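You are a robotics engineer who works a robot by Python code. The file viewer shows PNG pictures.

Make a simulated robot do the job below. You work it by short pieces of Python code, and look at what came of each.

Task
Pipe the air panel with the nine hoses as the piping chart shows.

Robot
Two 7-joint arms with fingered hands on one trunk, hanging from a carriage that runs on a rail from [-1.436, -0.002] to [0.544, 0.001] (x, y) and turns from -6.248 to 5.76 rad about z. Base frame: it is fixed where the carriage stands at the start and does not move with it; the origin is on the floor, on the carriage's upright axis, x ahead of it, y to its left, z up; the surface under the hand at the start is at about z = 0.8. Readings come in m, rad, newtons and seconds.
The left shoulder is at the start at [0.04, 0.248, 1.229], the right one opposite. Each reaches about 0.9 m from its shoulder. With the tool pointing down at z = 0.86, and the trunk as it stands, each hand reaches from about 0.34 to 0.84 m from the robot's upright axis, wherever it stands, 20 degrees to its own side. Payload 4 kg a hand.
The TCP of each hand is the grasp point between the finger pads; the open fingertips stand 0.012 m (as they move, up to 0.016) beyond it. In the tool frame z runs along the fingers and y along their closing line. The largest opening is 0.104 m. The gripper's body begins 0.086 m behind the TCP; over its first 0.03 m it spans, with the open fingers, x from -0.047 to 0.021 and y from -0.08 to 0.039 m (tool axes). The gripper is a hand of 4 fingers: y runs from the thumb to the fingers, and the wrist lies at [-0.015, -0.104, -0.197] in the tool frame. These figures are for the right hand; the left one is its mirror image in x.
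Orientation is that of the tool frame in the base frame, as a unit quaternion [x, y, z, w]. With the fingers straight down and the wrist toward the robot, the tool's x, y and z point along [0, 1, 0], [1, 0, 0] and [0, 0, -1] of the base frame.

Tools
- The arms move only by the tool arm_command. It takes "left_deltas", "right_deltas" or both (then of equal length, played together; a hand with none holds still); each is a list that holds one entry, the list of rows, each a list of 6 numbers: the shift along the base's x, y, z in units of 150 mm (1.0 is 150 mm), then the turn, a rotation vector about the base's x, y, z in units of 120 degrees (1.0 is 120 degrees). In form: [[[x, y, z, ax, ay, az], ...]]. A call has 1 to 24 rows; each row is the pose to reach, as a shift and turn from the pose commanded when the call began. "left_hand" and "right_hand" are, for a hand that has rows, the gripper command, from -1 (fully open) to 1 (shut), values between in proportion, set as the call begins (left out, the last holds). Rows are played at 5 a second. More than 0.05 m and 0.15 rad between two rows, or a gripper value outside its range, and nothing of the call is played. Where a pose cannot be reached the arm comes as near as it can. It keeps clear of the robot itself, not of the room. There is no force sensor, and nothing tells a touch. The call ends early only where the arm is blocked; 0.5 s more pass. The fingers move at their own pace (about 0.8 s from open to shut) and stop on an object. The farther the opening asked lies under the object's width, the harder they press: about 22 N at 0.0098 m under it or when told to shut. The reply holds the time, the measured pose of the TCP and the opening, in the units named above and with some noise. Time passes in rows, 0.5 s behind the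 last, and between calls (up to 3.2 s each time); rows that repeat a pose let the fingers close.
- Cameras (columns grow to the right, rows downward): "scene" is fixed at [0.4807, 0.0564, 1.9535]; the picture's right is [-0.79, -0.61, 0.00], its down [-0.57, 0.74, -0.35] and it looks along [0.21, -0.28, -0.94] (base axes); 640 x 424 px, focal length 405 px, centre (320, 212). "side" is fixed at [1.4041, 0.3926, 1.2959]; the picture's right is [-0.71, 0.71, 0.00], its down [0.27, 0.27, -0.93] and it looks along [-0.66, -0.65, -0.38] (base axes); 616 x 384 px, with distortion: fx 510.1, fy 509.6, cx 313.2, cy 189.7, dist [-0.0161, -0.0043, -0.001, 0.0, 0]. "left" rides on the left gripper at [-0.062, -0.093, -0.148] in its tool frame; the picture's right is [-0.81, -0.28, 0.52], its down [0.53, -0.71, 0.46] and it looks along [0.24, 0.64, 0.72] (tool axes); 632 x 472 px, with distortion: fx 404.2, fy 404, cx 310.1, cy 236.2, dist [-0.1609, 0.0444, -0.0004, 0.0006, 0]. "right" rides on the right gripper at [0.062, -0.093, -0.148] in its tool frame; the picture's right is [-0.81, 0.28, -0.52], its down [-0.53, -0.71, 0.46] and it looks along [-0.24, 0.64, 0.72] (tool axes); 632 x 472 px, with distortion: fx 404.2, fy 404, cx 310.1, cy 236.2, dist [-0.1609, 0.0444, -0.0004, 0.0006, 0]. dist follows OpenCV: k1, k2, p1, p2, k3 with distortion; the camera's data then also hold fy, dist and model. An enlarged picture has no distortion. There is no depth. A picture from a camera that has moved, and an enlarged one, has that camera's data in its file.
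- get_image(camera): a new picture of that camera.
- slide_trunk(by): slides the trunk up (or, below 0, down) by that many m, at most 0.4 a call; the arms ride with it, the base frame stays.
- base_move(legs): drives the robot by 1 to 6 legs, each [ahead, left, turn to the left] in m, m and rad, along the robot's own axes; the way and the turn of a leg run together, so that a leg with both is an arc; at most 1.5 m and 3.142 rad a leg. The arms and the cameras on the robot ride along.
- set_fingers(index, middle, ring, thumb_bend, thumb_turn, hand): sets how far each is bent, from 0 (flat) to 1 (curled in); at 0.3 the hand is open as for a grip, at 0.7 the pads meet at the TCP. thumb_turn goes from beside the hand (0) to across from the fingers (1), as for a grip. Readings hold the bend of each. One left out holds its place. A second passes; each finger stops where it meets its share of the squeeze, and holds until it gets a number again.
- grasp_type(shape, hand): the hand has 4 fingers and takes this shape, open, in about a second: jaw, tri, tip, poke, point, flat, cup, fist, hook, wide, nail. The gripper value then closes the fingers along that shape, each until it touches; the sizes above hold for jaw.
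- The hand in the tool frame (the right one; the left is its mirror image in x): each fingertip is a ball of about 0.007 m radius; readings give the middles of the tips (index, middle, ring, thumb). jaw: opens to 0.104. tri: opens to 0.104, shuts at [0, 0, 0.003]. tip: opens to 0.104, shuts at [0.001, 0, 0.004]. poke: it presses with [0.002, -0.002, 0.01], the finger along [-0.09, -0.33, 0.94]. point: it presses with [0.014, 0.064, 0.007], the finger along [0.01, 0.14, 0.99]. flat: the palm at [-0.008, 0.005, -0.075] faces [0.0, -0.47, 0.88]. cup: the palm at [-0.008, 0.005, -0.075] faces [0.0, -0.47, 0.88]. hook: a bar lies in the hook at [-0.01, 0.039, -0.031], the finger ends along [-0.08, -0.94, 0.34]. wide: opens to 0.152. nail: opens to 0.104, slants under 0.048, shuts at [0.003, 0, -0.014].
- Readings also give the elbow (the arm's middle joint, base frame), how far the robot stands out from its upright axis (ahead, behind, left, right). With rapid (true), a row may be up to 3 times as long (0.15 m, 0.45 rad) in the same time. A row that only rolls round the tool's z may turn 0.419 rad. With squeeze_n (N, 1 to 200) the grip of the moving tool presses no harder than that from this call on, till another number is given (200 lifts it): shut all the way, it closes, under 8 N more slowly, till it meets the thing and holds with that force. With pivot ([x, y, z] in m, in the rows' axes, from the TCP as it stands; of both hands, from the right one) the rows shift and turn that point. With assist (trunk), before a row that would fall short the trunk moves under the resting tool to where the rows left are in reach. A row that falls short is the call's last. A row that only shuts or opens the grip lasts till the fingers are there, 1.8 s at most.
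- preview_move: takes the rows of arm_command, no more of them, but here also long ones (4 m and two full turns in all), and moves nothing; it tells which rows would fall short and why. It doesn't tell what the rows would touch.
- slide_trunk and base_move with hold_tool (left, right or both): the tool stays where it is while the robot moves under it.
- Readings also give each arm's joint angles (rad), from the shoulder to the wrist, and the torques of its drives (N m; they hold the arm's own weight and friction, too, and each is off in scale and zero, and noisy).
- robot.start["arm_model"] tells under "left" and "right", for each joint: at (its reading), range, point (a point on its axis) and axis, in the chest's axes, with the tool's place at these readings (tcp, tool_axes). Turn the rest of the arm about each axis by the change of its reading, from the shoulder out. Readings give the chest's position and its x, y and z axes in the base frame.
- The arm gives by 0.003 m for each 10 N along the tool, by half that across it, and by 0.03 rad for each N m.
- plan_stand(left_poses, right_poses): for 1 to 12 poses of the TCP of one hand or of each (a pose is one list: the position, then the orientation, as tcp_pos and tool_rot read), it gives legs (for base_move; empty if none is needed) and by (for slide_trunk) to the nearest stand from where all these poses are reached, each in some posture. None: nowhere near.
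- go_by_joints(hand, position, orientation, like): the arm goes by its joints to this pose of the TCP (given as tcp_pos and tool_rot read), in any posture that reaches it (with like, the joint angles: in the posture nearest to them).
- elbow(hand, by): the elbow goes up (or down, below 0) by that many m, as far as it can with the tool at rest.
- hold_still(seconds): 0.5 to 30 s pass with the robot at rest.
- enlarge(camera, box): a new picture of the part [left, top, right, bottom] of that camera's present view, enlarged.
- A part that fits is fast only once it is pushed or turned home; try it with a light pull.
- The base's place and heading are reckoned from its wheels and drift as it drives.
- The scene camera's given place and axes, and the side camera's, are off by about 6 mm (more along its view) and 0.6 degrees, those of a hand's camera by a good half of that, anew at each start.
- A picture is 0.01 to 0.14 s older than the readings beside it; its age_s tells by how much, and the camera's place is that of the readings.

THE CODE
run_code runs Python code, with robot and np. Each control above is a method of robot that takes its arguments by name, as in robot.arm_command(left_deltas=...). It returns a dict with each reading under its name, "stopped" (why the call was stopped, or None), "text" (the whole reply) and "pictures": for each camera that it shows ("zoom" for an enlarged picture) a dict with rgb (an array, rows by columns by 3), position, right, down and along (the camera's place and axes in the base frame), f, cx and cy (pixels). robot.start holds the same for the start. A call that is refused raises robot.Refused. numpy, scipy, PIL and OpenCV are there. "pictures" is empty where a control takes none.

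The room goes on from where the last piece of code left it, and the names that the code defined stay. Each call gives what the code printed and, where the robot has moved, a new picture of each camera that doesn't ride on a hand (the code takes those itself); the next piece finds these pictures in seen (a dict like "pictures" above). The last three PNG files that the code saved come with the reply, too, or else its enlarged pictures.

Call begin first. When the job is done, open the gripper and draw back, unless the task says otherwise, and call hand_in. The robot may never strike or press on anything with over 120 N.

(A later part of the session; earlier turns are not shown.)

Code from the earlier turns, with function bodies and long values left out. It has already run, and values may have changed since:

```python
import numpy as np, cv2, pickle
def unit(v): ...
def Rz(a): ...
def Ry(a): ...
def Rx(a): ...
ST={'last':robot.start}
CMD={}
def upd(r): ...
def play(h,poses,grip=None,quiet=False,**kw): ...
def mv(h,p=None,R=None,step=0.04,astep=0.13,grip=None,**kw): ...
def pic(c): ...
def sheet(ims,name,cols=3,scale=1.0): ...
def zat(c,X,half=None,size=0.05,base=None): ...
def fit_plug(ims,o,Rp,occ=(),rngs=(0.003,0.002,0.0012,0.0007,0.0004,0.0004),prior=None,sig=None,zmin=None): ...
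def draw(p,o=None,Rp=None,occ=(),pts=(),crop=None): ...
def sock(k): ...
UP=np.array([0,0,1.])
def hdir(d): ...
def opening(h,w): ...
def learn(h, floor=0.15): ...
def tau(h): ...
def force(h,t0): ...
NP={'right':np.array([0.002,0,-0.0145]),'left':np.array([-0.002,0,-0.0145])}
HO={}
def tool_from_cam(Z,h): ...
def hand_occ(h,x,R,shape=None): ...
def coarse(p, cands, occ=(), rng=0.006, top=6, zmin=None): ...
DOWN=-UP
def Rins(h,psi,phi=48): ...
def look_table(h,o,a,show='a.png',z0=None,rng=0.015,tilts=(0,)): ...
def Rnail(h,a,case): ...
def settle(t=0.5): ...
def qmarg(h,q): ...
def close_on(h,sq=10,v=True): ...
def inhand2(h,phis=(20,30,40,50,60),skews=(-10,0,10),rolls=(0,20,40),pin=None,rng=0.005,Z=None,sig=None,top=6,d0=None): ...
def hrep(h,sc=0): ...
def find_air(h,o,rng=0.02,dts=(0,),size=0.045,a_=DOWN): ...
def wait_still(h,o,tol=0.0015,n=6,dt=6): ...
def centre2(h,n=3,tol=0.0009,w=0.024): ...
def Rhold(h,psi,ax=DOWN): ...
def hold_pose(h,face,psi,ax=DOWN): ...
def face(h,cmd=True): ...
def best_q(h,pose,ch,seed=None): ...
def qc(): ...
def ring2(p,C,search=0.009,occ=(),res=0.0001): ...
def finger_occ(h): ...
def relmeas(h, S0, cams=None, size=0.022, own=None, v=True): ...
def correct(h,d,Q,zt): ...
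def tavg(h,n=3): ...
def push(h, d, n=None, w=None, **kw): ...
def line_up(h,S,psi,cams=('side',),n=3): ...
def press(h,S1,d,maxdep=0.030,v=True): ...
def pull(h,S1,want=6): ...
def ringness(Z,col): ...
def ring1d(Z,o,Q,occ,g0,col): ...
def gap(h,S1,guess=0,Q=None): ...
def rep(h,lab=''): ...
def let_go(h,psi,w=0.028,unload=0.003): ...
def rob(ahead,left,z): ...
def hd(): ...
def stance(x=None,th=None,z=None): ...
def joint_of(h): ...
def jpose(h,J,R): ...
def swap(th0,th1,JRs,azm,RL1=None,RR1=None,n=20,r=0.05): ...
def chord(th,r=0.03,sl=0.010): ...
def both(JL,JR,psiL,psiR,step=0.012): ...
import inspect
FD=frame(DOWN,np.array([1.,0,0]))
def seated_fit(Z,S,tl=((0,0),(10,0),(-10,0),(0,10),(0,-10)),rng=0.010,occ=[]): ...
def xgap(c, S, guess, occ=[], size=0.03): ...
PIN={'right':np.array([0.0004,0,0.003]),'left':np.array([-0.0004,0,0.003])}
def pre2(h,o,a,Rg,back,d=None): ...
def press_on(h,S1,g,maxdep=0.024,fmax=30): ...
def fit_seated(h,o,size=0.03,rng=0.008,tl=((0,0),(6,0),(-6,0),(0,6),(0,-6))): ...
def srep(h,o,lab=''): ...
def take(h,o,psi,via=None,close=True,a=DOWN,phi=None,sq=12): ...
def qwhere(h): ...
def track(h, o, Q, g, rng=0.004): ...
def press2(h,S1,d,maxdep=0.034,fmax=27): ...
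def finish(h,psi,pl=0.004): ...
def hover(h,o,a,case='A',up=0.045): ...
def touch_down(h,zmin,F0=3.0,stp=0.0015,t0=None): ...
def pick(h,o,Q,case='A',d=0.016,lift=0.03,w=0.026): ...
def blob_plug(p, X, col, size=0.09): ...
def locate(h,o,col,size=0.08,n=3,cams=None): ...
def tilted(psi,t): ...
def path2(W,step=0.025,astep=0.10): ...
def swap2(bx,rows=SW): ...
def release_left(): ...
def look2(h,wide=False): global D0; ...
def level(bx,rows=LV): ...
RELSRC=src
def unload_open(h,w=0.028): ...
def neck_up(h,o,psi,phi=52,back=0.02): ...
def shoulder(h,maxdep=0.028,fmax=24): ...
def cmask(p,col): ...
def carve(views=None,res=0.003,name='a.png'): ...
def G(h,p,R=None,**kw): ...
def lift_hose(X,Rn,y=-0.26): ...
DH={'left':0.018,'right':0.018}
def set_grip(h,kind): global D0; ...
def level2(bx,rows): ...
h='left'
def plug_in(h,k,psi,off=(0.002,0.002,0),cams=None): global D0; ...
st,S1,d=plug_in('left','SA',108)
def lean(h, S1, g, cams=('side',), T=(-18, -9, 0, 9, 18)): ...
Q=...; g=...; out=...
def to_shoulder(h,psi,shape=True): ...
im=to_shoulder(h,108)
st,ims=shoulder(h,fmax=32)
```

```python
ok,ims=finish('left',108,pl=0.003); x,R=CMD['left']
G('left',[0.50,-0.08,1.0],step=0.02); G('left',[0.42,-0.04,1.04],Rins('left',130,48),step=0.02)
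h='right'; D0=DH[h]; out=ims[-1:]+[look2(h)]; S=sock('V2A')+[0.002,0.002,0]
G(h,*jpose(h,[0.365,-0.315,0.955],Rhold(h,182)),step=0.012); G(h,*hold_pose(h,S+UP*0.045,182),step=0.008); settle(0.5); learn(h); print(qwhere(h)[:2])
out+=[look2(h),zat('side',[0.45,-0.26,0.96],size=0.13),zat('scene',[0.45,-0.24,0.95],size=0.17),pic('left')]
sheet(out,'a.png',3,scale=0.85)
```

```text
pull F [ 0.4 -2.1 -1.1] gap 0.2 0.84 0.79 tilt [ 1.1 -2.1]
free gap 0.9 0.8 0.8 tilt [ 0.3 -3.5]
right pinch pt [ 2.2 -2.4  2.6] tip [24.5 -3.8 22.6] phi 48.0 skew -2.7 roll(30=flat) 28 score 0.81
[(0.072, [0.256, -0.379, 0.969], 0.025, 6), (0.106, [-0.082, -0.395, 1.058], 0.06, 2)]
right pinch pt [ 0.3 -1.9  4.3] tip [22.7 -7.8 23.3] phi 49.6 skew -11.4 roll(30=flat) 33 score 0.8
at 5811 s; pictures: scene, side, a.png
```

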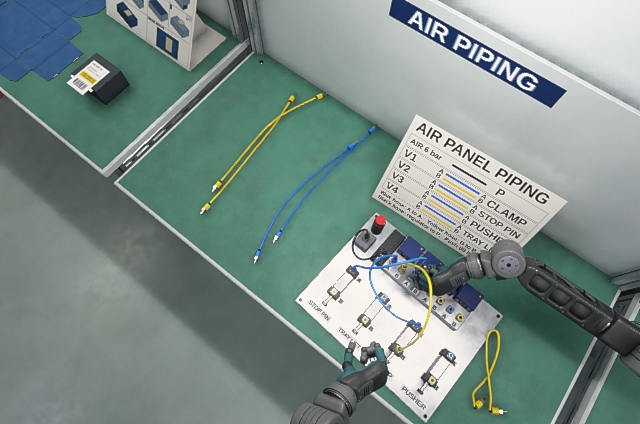

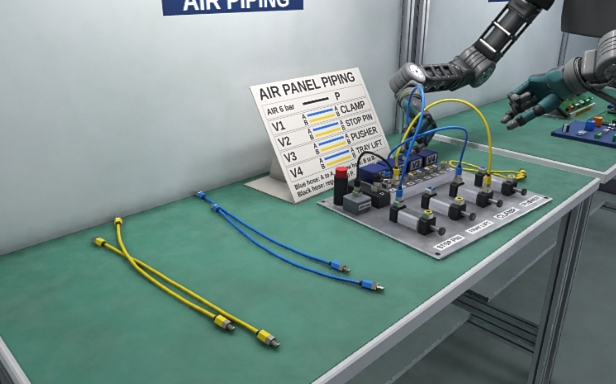

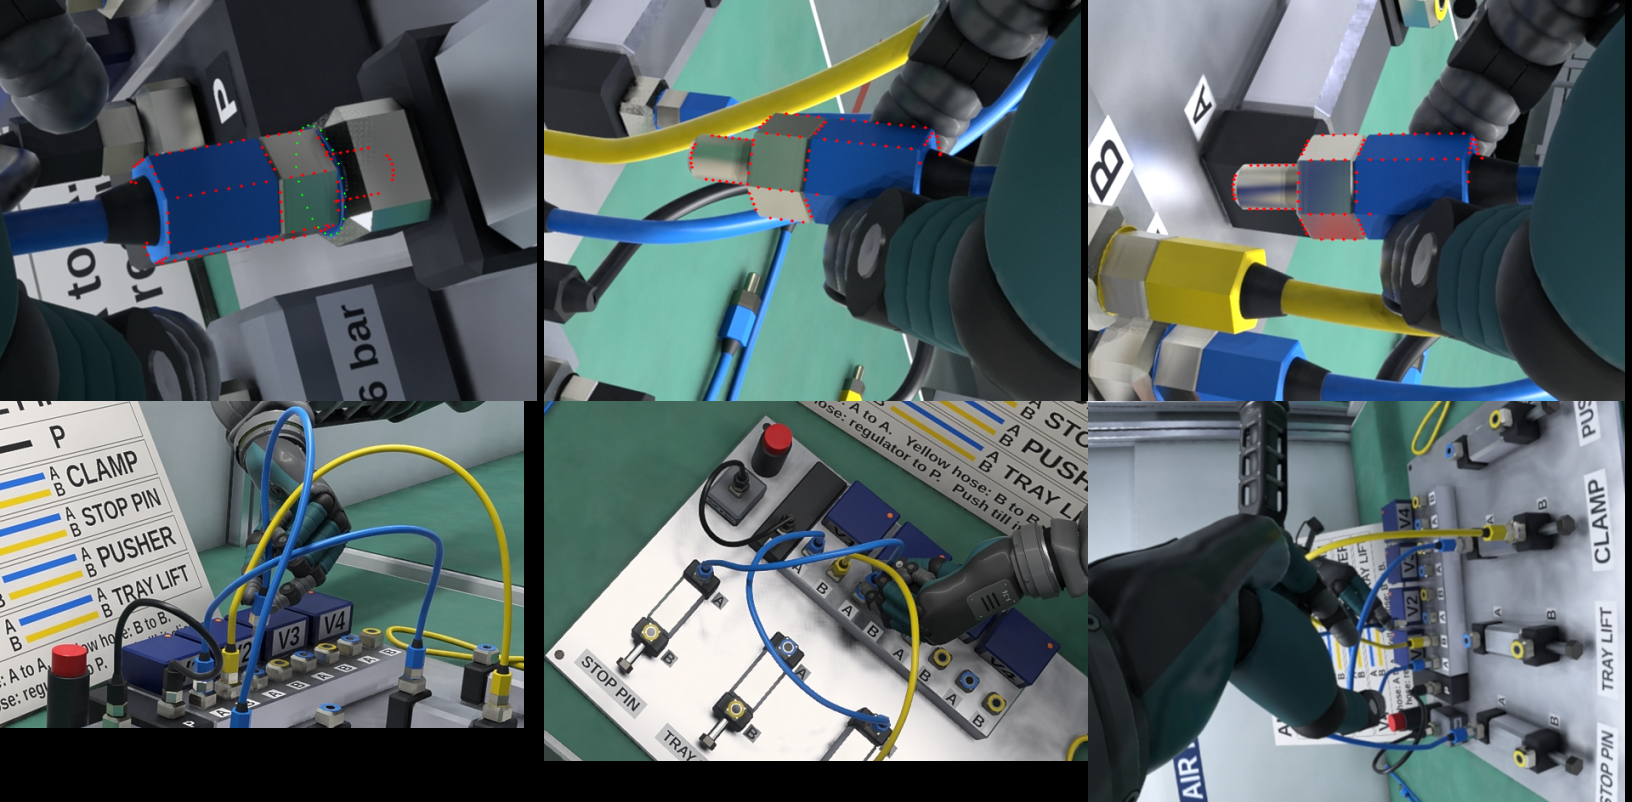

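```python
st,S1,d=plug_in('right','V2A',182)
```

```text
right pinch pt [ 0.6 -2.1  3.8] tip [23.  -7.5 23. ] phi 49.4 skew -10.4 roll(30=flat) 33 score 0.84
 own d [-1.4  5.1  5.7] ring 0.94 1.035 tilt [0.4 0.8]
  side d [-5.   2.9  3.8] ring 0.46 plug 0.53 NOT USED
  left d [-11.4   1.4  11.6] ring 0.8 plug 0.39 NOT USED
 fused d [-1.4  5.3  5.9] n 1
right pinch pt [ 0.6 -2.2  3.7] tip [23.1 -7.6 22.9] phi 49.5 skew -10.3 roll(30=flat) 33 score 0.82
 own d [-2.5 -1.5  4.2] ring 0.96 1.009 tilt [0.5 1.1]
  side d [-2.3 -1.6  1.7] ring 0.39 plug 0.4 NOT USED
  left d [ 1.4 -1.4  1.9] ring 0.82 plug 0.55 NOT USED
 fused d [-2.5 -1.5  4.2] n 1
right pinch pt [ 0.6 -2.2  3.7] tip [23.1 -7.6 22.8] phi 49.7 skew -10.4 roll(30=flat) 33 score 0.81
 own d [3.5 1.5 1.1] ring 0.97 1.022 tilt [-0.   0.1]
  side d [-1.   1.9 -0.1] ring 0.39 plug 0.41 NOT USED
  left d [ 5.  -0.2 -0.3] ring 0.8 plug 0.6 
 fused d [4.7 1.9 0.8] n 2
right pinch pt [ 0.1 -2.3  3.6] tip [22.2 -8.6 22.9] phi 48.7 skew -12.1 roll(30=flat) 34 score 0.83
 own d [-0.3 -1.8  4.6] ring 0.97 1.013 tilt [ 0.6 -1.8]
  side d [-5.4  0.7  3.9] ring 0.47 plug 0.21 NOT USED
  left d [ 1.  -2.5  3.5] ring 0.95 plug 0.57 
 fused d [ 0.8 -1.3  4.2] n 2
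socket off [4.1 1.4 0. ]
at 5822 s; pictures: scene, side, a.png
```

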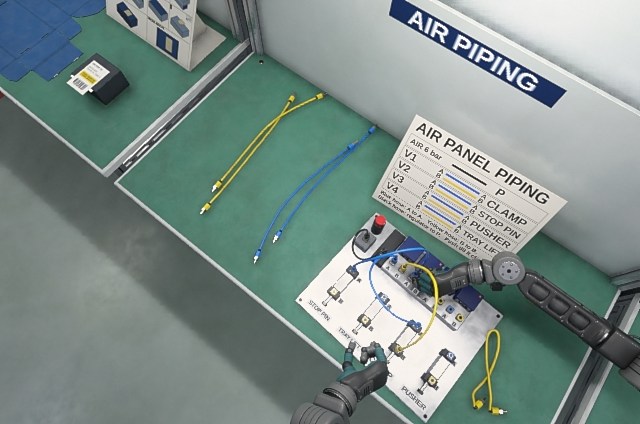

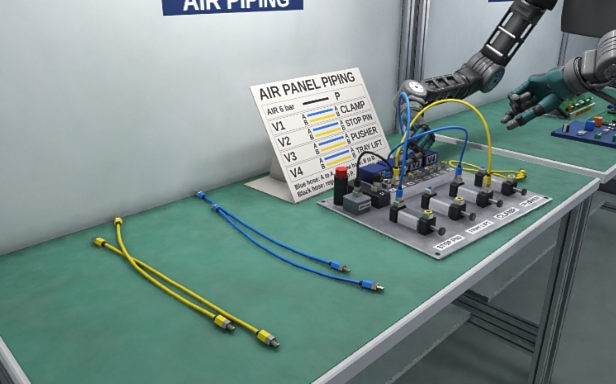

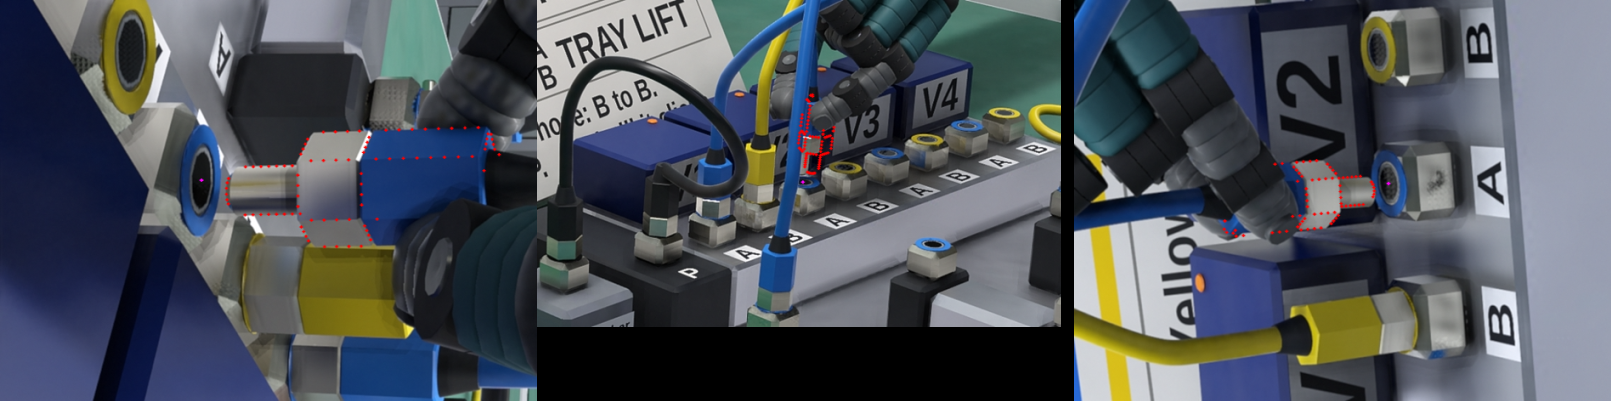

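```python
src=RELSRC.replace("dk=d0+(S1-Z['position'])*(1-1/k)","dk=d0+(S1-Z['position'])*(1-2/(k+(1.022 if h=='right' else 0.985))); u0=unit(S1-Z['position'])")
src=src.replace("er=er-uu*(er@uu); ok=sc>0.55 and s2>0.3 and np.linalg.norm(er)<0.0032","nn=unit(np.cross(uu,u0)); er=er-uu*(er@uu); ok=sc>0.55 and s2>0.3 and abs(er@nn)<0.002 and np.linalg.norm(er)<0.0055")
exec(src); RELSRC=src
def refine(h,d,S1,Q,cams,n=3):
    for i in range(n):
        correct(h,d,Q,0.003); settle(0.8); d,d0,S1,Q,ims=relmeas(h,S1,cams=list(cams))
        if d[2]<0.0045 and np.hypot(*d[:2])<0.0008 and np.linalg.norm(Q[:2,2])<0.045: break
    return d,S1,Q,ims
d,S1,Q,ims=refine(h,d,S1,CMD[h][1]@HO[h][1],('left',)); im2=[]
if np.hypot(*d[:2])<0.0011: st,im2=press2(h,S1,d)
sheet((ims+[ims[0]]*3)[:3]+im2[-3:],'a.png',3,scale=0.85)
```

```text
right pinch pt [ 0.1 -2.1  3.9] tip [22.3 -8.1 23.1] phi 49.0 skew -11.5 roll(30=flat) 34 score 0.82
 own d [-4.4 -1.1  3.7] ring 0.91 1.034 tilt [-0.2  0.5]
  left d [-4.2 -2.1  1.4] ring 0.8 plug 0.27 NOT USED
 fused d [-4.4 -1.1  3.8] n 1
right pinch pt [ 0.7 -2.2  3.8] tip [23.3 -7.4 22.8] phi 49.9 skew -10.0 roll(30=flat) 33 score 0.84
 own d [-0.5  1.2  1.8] ring 0.94 1.025 tilt [-0.9  2.2]
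  left d [ 2.1  0.  -0.2] ring 0.76 plug 0.55 
 fused d [1.7 2.2 1. ] n 2
right pinch pt [ 0.7 -2.2  3.8] tip [23.3 -7.4 22.9] phi 49.7 skew -9.9 roll(30=flat) 33 score 0.83
 own d [-1.9 -0.9  4.8] ring 0.95 1.018 tilt [0.3 0.1]
  left d [ 1.3 -1.4  2.6] ring 0.87 plug 0.52 
 fused d [1.  0.4 3.8] n 2
in 5 F [ 0.4 -0.7  1.8] moved [ 1.   1.3 -2.2] gap 9.7 0.69 0.79 tilt [-0.9  0.9] slip 0.5
in 9 F [1.9 0.8 4.8] moved [ 0.   1.1 -6.8] gap 6.6 0.78 0.32 tilt [3.  2.2] slip -0.6
in 13 F [-0.1  0.9  8.9] moved [ 1.8 -0.4 -8.6] gap 5.6 0.79 0.21 tilt [1.9 2.1] slip -1.2
unsure
at 5831 s; pictures: scene, side, a.png
```

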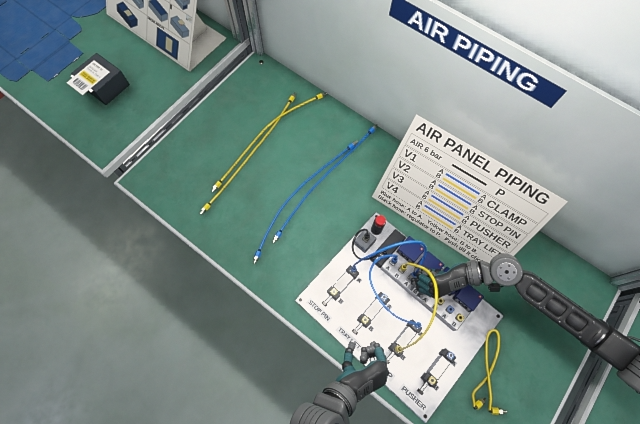

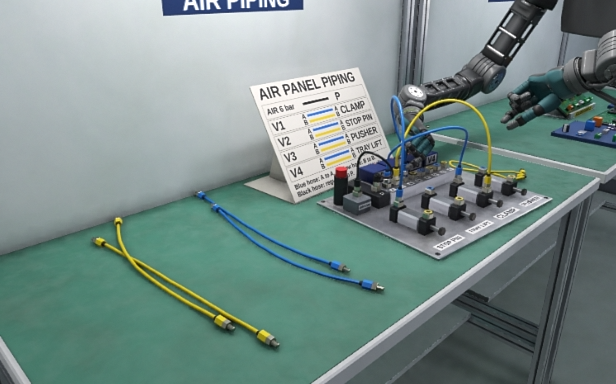

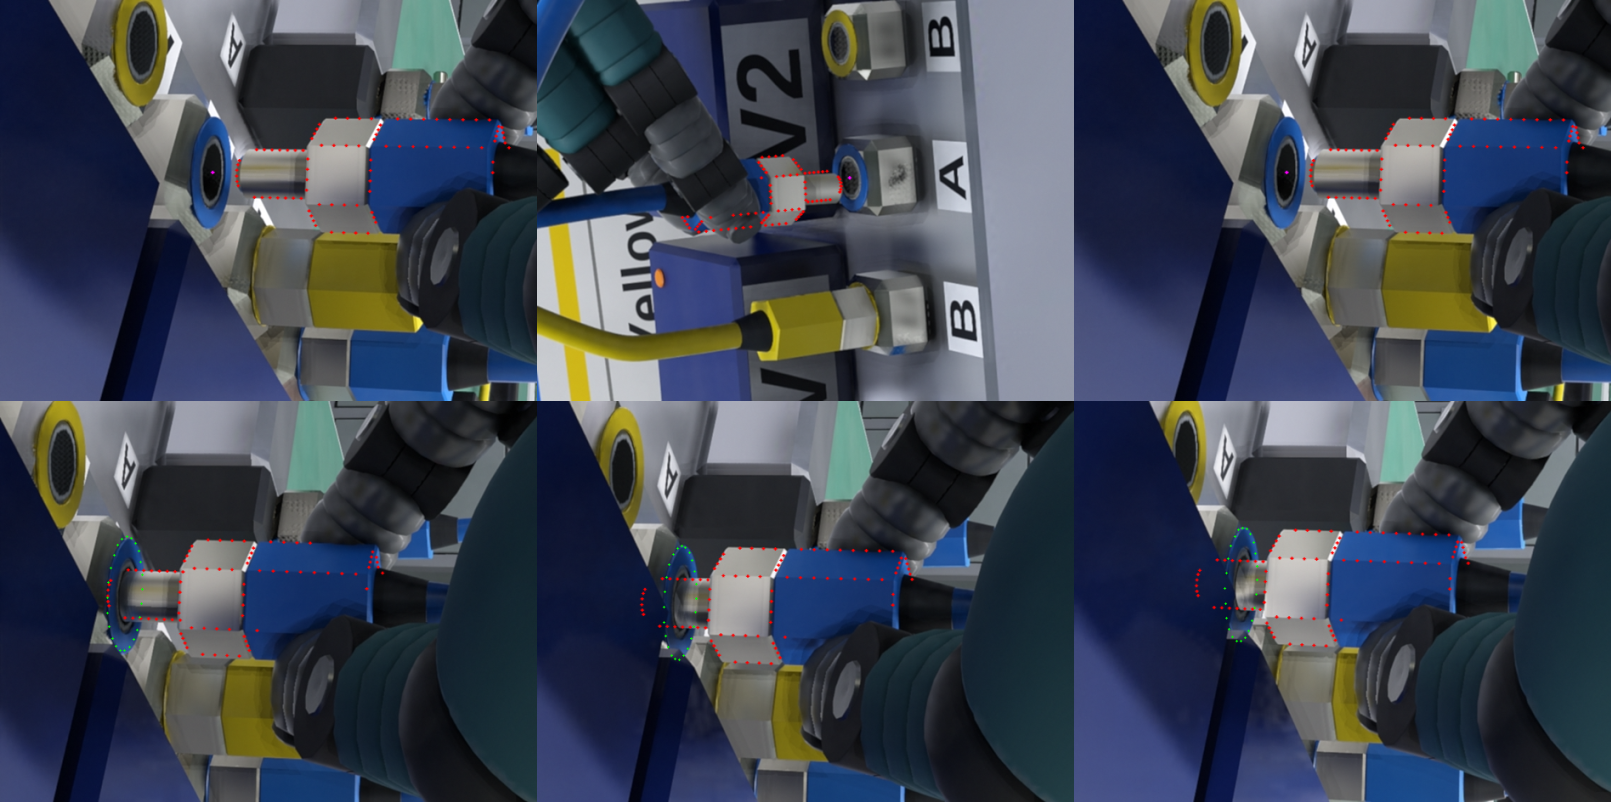

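```python
print(qwhere(h)[:1])
im=to_shoulder(h,182,shape=False); st,ims=shoulder(h)
sheet([im]+ims[-2:]+[zat('left',S1+UP*0.02,size=0.035)],'a.png',2)
```

```text
[(0.013, [0.24, -0.369, 0.91], 0.025, 6)]
 plug [ 0.407  -0.289   0.8601] tilt [0.7 2.2] 0.82 gap 5.5 0.89 neck in tool [-1.4 -3.7  6.1]
 plug [ 0.408  -0.2888  0.8601] tilt [0.3 2.2] 0.79 gap 5.5 0.89 neck in tool [-0.  -1.8  4.4]
in 7 F [2.5 1.1 4. ] moved [ 2.1 -0.1 -3.4] gap 5.4 0.83 0.85 tilt [-1.7  3. ] neck [-3.3 -2.8  2.5] spread 15.6
in 10 F [1.8 0.9 8.9] moved [ 0.7  0.3 -4.8] gap 4.5 0.83 0.78 tilt [-1.2  3.4] neck [-3.5 -3.1  1.7] spread 15.6
in 14 F [-1.4  0.2 10.1] moved [-1.6  1.3 -9.7] gap 0.3 0.86 0.47 tilt [-1.1  0.9] neck [-3.9 -2.4  2.5] spread 15.6
in 17 F [ 0.3  0.5 13.6] moved [ -1.1   1.7 -10.3] gap -0.3 0.86 0.47 tilt [-1.6 -0.1] neck [-3.8 -2.1  2.1] spread 16.5
home
at 5847 s; pictures: scene, side, a.png
```

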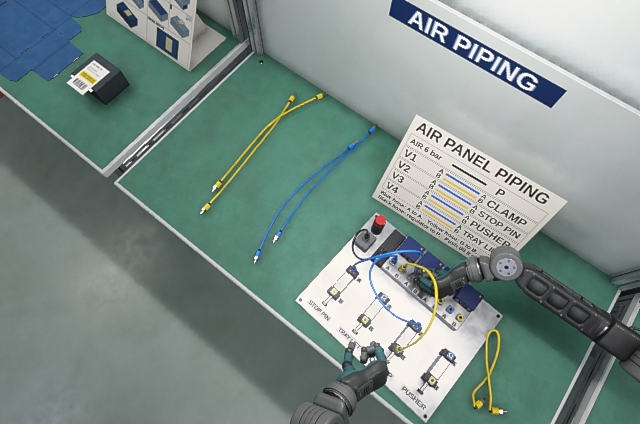

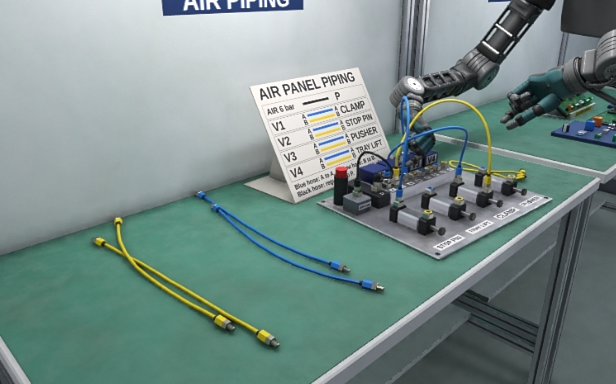

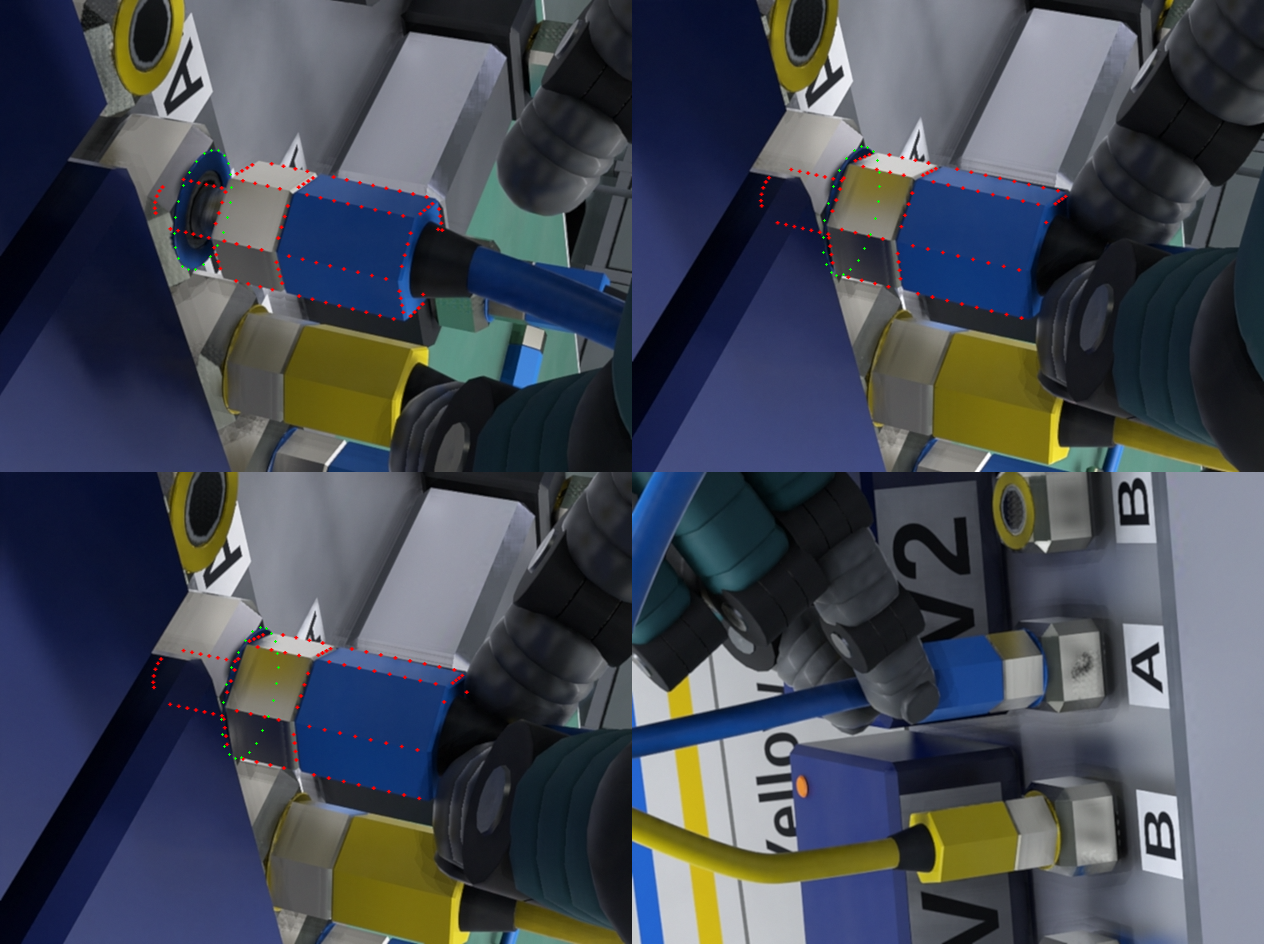

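```python
push(h,DOWN*0.003); print(force(h,ST['t00']))
ok,ims=finish(h,190,pl=0.004)
G('right',[0.31,-0.32,0.96],Rins('right',182,46),step=0.012); G('right',[0.31,-0.32,1.0],step=0.02); print(qwhere('right')[:1])
top,fr=carve(views=[zat('side',[0.40,-0.2,0.97],size=0.21),zat('scene',[0.40,-0.2,0.97],size=0.24)])
sheet([ims[-1],zat('side',[0.42,-0.2,0.96],size=0.17),zat('scene',[0.42,-0.22,0.95],size=0.17),cv2.resize(top,None,fx=0.73,fy=0.73)],'a.png',2)
```

```text
[-1.3661  0.5557 16.9184]
pull F [ 0.5  0.6 -2. ] gap -0.2 0.86 0.77 tilt [-1.7 -0.6]
free gap -0.1 0.85 0.57 tilt [1.1 1.5]
[(0.062, [-0.164, -0.448, 1.087], 0.06, 2)]
at 5858 s; pictures: scene, side, a.png
```

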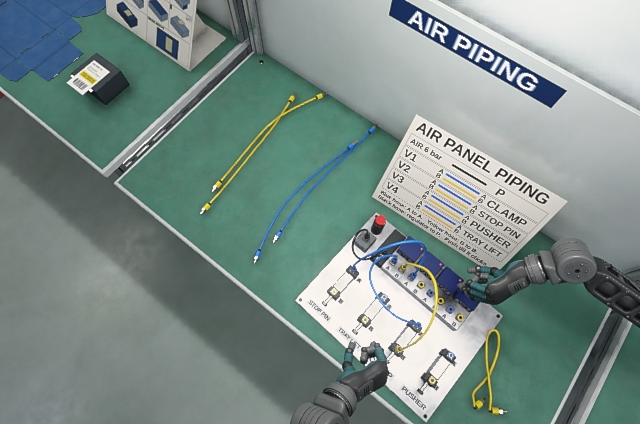

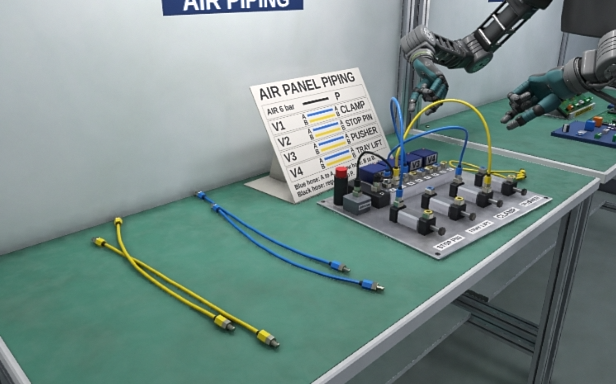

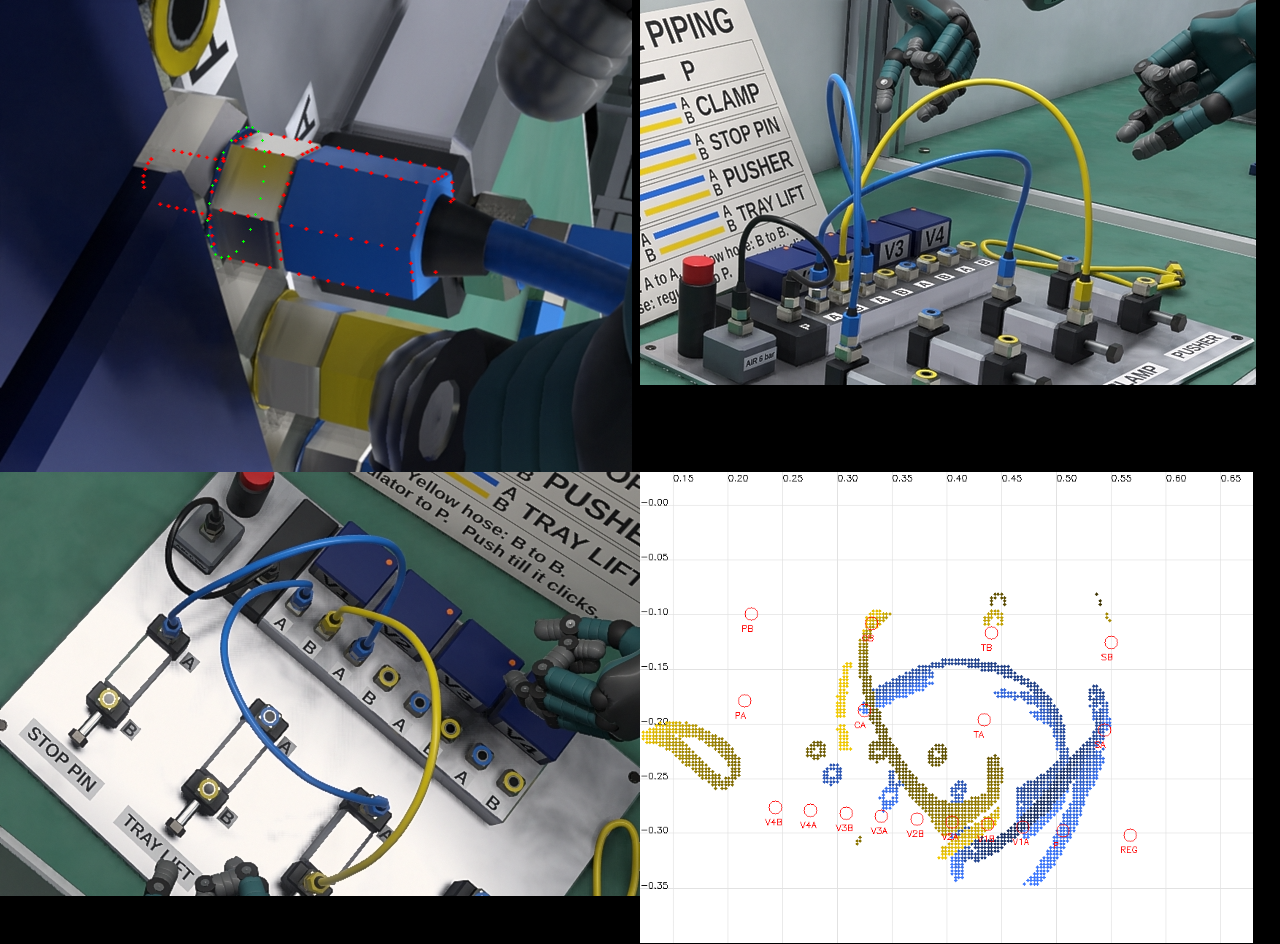

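```python
src=inspect.getsource(press2).replace("def press2(h,S1,d,maxdep=0.034,fmax=27):","def press2(h,S1,d,maxdep=0.034,fmax=27,soft=False):").replace("            push(h,[0,0,0],n=2,squeeze_n=200,**{h+'_hand':1.0})","            if not soft: push(h,[0,0,0],n=2,squeeze_n=200,**{h+'_hand':1.0})")
src=src.replace("        if seat: st=","        if soft and (g<0.0058 or sl<-0.004 or F[2]>(10 if h=='right' else 14)): st='in'; break\n        if seat: st=").replace("sc<0.3","sc<0.2")
exec(src); PRESSSRC=src
def go_east(bx_,z=1.46):
    G('left',[CMD['left'][0][0],0.04,1.06],step=0.025)
    stance(bx_,None,z); r=G('right',rob(0.44,-0.20,1.27),Rins('right',hd()+196,48),step=0.035); print(r['right_joint angles'],r['right_elbow'],qc())
go_east(0.45)
upd(robot.grasp_type(shape='nail',hand='left')); upd(robot.grasp_type(shape='tri',hand='right'))
stance(None,-22,1.33); ST['col']='B'; h='left'
o=np.array([1.0135,-0.0837,0.807]); a=hdir(92); Rn=Rnail(h,a,'A'); g=o-a*0.016-Rn@NP[h]; g[2]=0.806-0.0145+0.05
G(h,g+UP*0.08,Rn,step=0.035,astep=0.14,grip=opening(h,0.062)); G(h,g,step=0.02); learn(h); settle(0.6); learn(h)
o1,Q1,s,im=look_table(h,o,a,z0=0.807,show=None)
def nudge(h,o1,Q1,dist,side=1):
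    x,R=CMD[h]; r=play(h,[CMD[h]]*3,grip=opening(h,0.062)); ft=np.array(r[h+'_fingertips'])[0 if side>0 else 3]
    a=unit(Q1[:,2]*[1,1,0]); e_=np.cross(a,UP)*side; tip=o1-a*0.020+e_*0.018; tip[2]=0.826
    mv(h,tip-R@ft,step=0.008); settle(0.5); t0=tau(h); mv(h,CMD[h][0]+DOWN*0.010,step=0.004); F=touch_down(h,CMD[h][0][2]-0.006,t0=t0)
    if F[2]>3: push(h,UP*0.0015,n=1)
    mv(h,CMD[h][0]-e_*dist,step=0.005); mv(h,CMD[h][0]+e_*0.004+UP*0.035,step=0.008)
if s>0.7: nudge(h,o1,Q1,0.065)
Z2=zat('side',[1.0,-0.15,0.8],size=0.11); sheet([im,Z2],'a.png',2)
```

```text
stance [0.451, 0.0014, -0.567] 1.4594999999999998 [0.453, 0.146]
[-0.058, 1.087, 0.054, 2.363, 1.59, -0.962, -1.501] [0.2152, -0.4857, 1.3094] [0.453, 0.11]
stance [0.4536, -0.0014, -0.383] 1.3305 [0.371, 0.074]
plug [ 1.0113 -0.0843  0.8062] moved [-2.2 -0.6 -0.8] axis [-0.07  1.    0.  ] corner tilt 4 score 0.69
at 5880 s; pictures: scene, side, a.png
```

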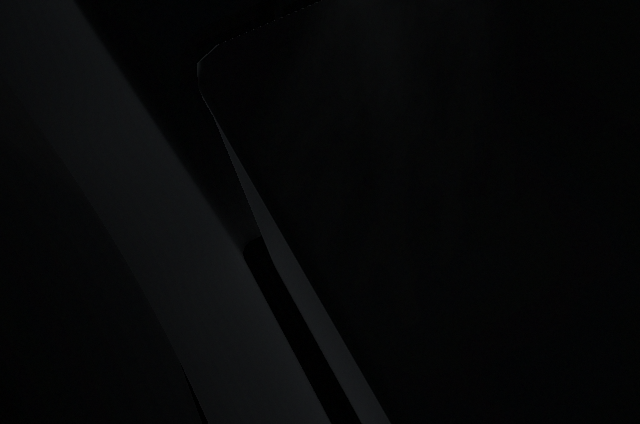

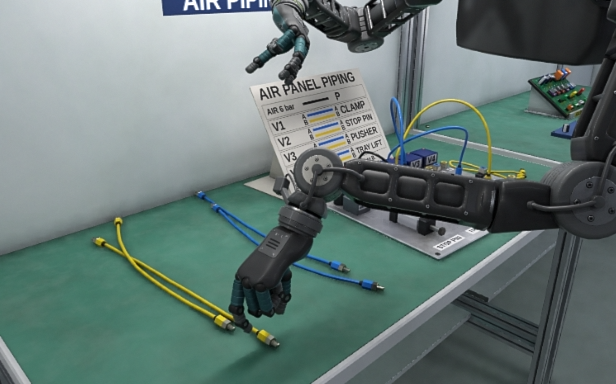

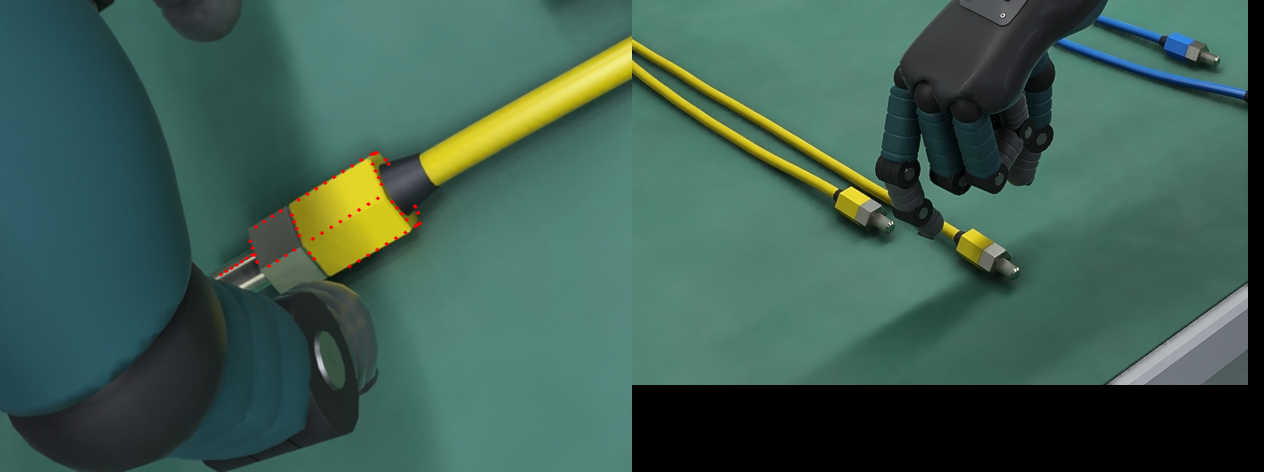

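```python
nudge(h,o1,Q1,0.065)
o=np.array([1.0348,-0.1603,0.807]); a=hdir(95); Rn=Rnail(h,a,'A'); g=o-a*0.016-Rn@NP[h]; g[2]=0.806-0.0145+0.045
G(h,g,Rn,step=0.015,grip=opening(h,0.045)); learn(h); settle(0.6); learn(h)
o1,Q1,s,im=look_table(h,o,a,z0=0.807,show=None)
sheet([im,pic('left'),zat('side',[1.0,-0.2,0.8],size=0.16)],'a.png',2)
```

```text
plug [ 1.036  -0.1602  0.8069] moved [ 1.2  0.1 -0.1] axis [-0.08  1.    0.01] corner tilt -1 score 0.86
at 5893 s; pictures: scene, side, a.png
```

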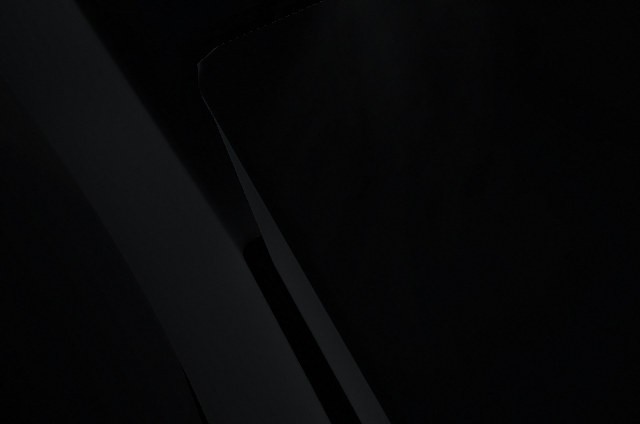

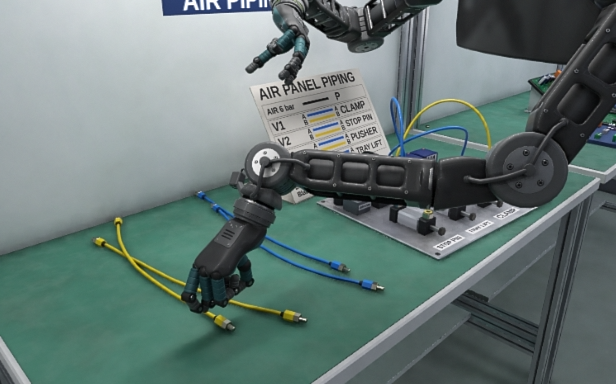

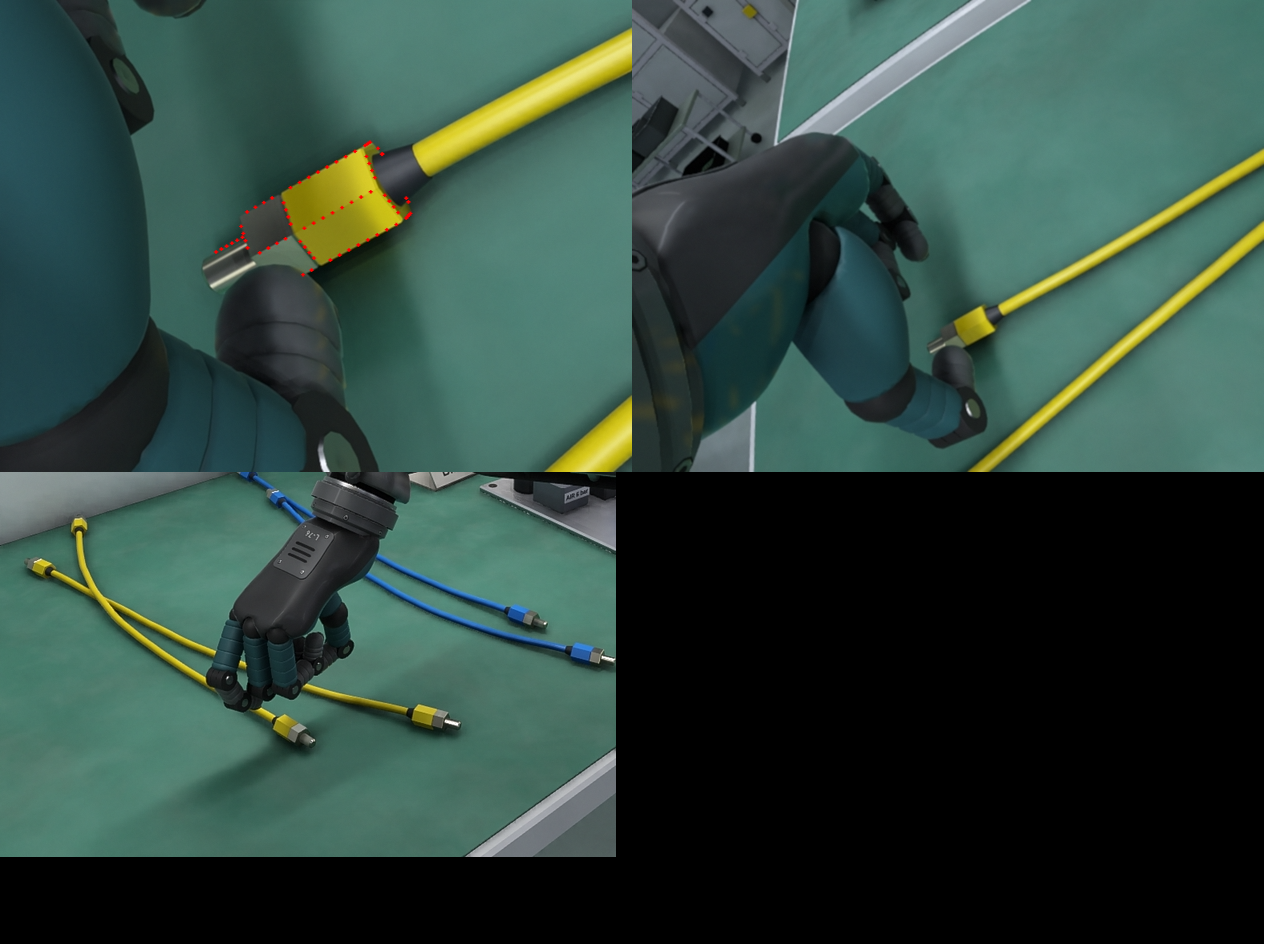

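```python
pick(h,o1,Q1); out=[zat('left',o1+UP*0.03,size=0.04)]
assert 0.003<ST['last']['left_opening']<0.012
def handover_start(bx,col,X=None):
    stance(None,None,1.45); mv('left',CMD['left'][0]+UP*0.02,step=0.02)
    if X is None: stance(bx,-14)
    G('right',[(bx if X is None else X-0.56)+0.33,-0.35,1.2],Rins('right',182,48),step=0.03,grip=opening('right',0.05))
    lift_hose(bx+0.55 if X is None else X,Rnail('left',hdir(95),'A'),y=-0.27)
    if X is not None: stance(bx,-14)
    G('left',[bx+0.54,-0.235,1.365],Rnail('left',hdir(95),'A')@Rx(-35),step=0.005)
    G('right',[bx+0.36,-0.35,1.12],Rins('right',182,48),step=0.03); settle(10)
    return locate('right',joint_of('left')+[0.012,-0.06,-0.455],col,0.075,n=2)
bx=0.40; o2,ims=handover_start(bx,'B'); print(o2)
sheet(out+ims+[zat('side',[0.95,-0.3,0.95],size=0.25)],'a.png',2)
```

```text
pick F [-3.5  2.9  4.9] dz 1.9 opening 0.0114 0.0069
stance [0.4536, -0.0014, -0.383] 1.4495 [0.244, 0.075]
stance [0.3987, -0.0012, -0.245] 1.4495 [0.264, 0.06]
[1.573, -0.148, -1.527, 1.361, 0.309, -1.843, 1.616] 0.0076 [0.284, 0.1]
  [ 0.9481 -0.3279  0.9439] [0.0007, 0.0007]
  [ 0.9464 -0.3262  0.9428] [0.0001, 0.0001]
[ 0.9473 -0.3271  0.9254]
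at 5935 s; pictures: scene, side, a.png
```

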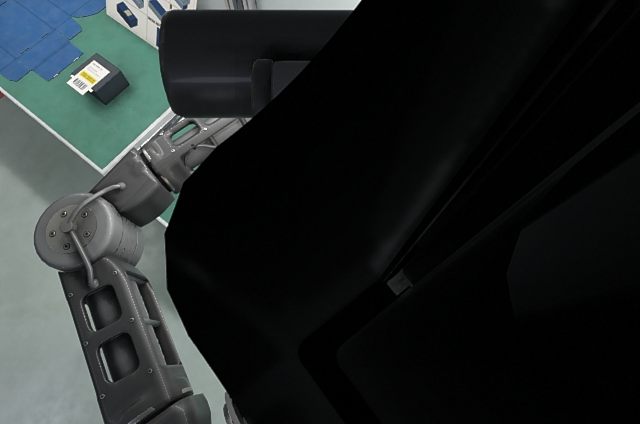

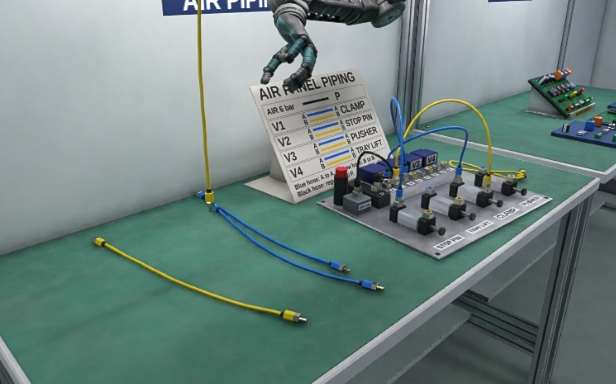

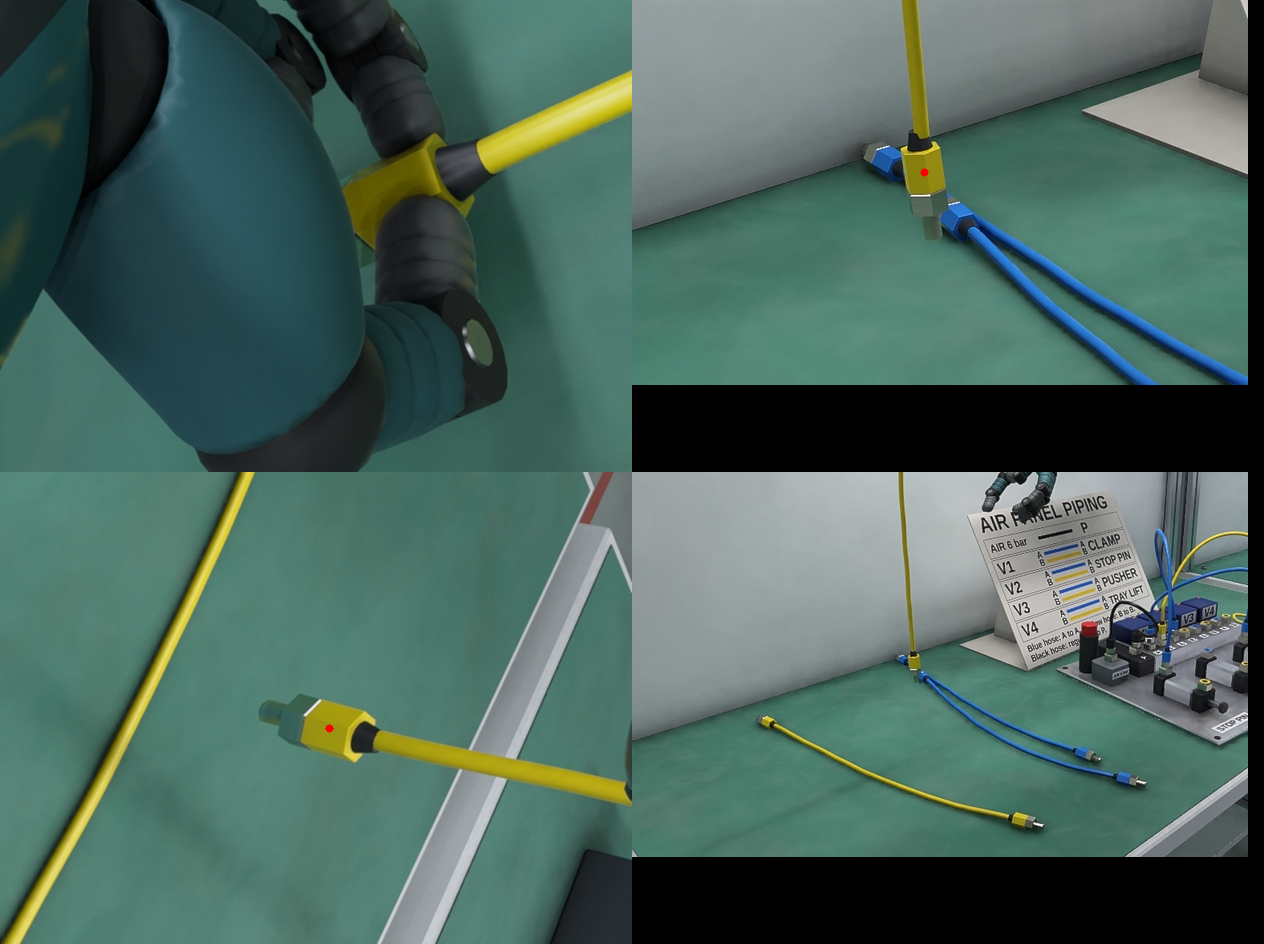

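```python
def even_grip(h,phi=50,sq=8,lo=0.0002,hi=0.0026,n=3):
    s_=1 if h=='right' else -1; ims=[]
    for k in range(n):
        ft=ST['last'][h+'_fingertips']; e=ft[0][1]-ft[1][1]
        if lo<=e<=hi: break
        PIN[h]=PIN[h]+np.array([s_*0.64,0,-0.77])*np.clip((0.0014-e)*0.22,-0.0008,0.0008); print('regrip',round(e*1000,1),PIN[h])
        play(h,[CMD[h]]*4,grip=opening(h,0.022)); settle(1.0)
        for i in range(4):
            im=inhand2(h,phis=(phi,),skews=(0,),rolls=(0,15,45),rng=0.006,top=3); ot,Rt=HO[h]; d=ot-Rt[:,2]*D0-PIN[h]
            if np.linalg.norm(d*[1,0.4,1])<0.0009 or ST['sc']<0.5: break
            mv(h,CMD[h][0]+CMD[h][1]@d*0.8,step=0.003); settle(0.8)
        close_on(h,sq,v=False); ims=[im,inhand2(h,phis=(30,38,46,54),skews=(-8,0),rolls=(0,20,40))]
    play(h,[CMD[h]],grip=1.0,squeeze_n=7); return ims
set_grip('right','tri')
ok,out=take('right',o2,182,via=[-0.03,-0.02,0.06],phi=50,sq=8); print(ok,ST['last']['right_joint angles'])
if ok: out+=even_grip('right')
sheet(out,'a.png',2)
```

```text
[0.18, 0.539, -0.347, 1.478, 1.497, -0.888, -2.304] [0.319, 0.116]
air [ 0.9472 -0.3274  0.9281] moved [-0.1 -0.4  2.8] [-0.07 -0.03 -1.  ] score 0.73 corner az 7
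spread [1.4 0.7 0.4]
psi 187 o [ 0.9479 -0.3271  0.928 ] [ 0.02  0.01 -1.  ]
right pinch pt [-3.8 -2.5  6.9] tip [17.7 -2.8 24.1] phi 51.4 skew -0.5 roll(30=flat) 30 score 0.88
right pinch pt [-0.4  0.2  4.4] tip [21.7 -0.5 20.7] phi 53.5 skew -1.4 roll(30=flat) 12 score 0.77
right pinch pt [1.8 0.3 2.6] tip [23.2  0.1 19.8] phi 51.1 skew -0.3 roll(30=flat) 20 score 0.88
right pinch pt [1.1 0.3 2.1] tip [23.2 -0.6 18.3] phi 53.8 skew -1.8 roll(30=flat) 34 score 0.84
right pinch pt [ 0.2 -0.1  3.1] tip [22.4 -1.  19.4] phi 53.8 skew -1.8 roll(30=flat) 36 score 0.83
opening 0.0113 [[0.0084, 0.0128, 0.0038], [-0.0096, 0.0123, 0.0032], [-0.0249, -0.0045, -0.0656], [0.0, -0.0109, 0.0022]]
right pinch pt [ 0.4 -0.3  4.3] tip [19.4 -2.  24.2] phi 43.6 skew -3.7 roll(30=flat) 43 score 0.69
True [0.394, 0.386, -0.375, 1.072, 1.583, -0.99, -2.602]
at 5958 s; pictures: scene, side, a.png
```

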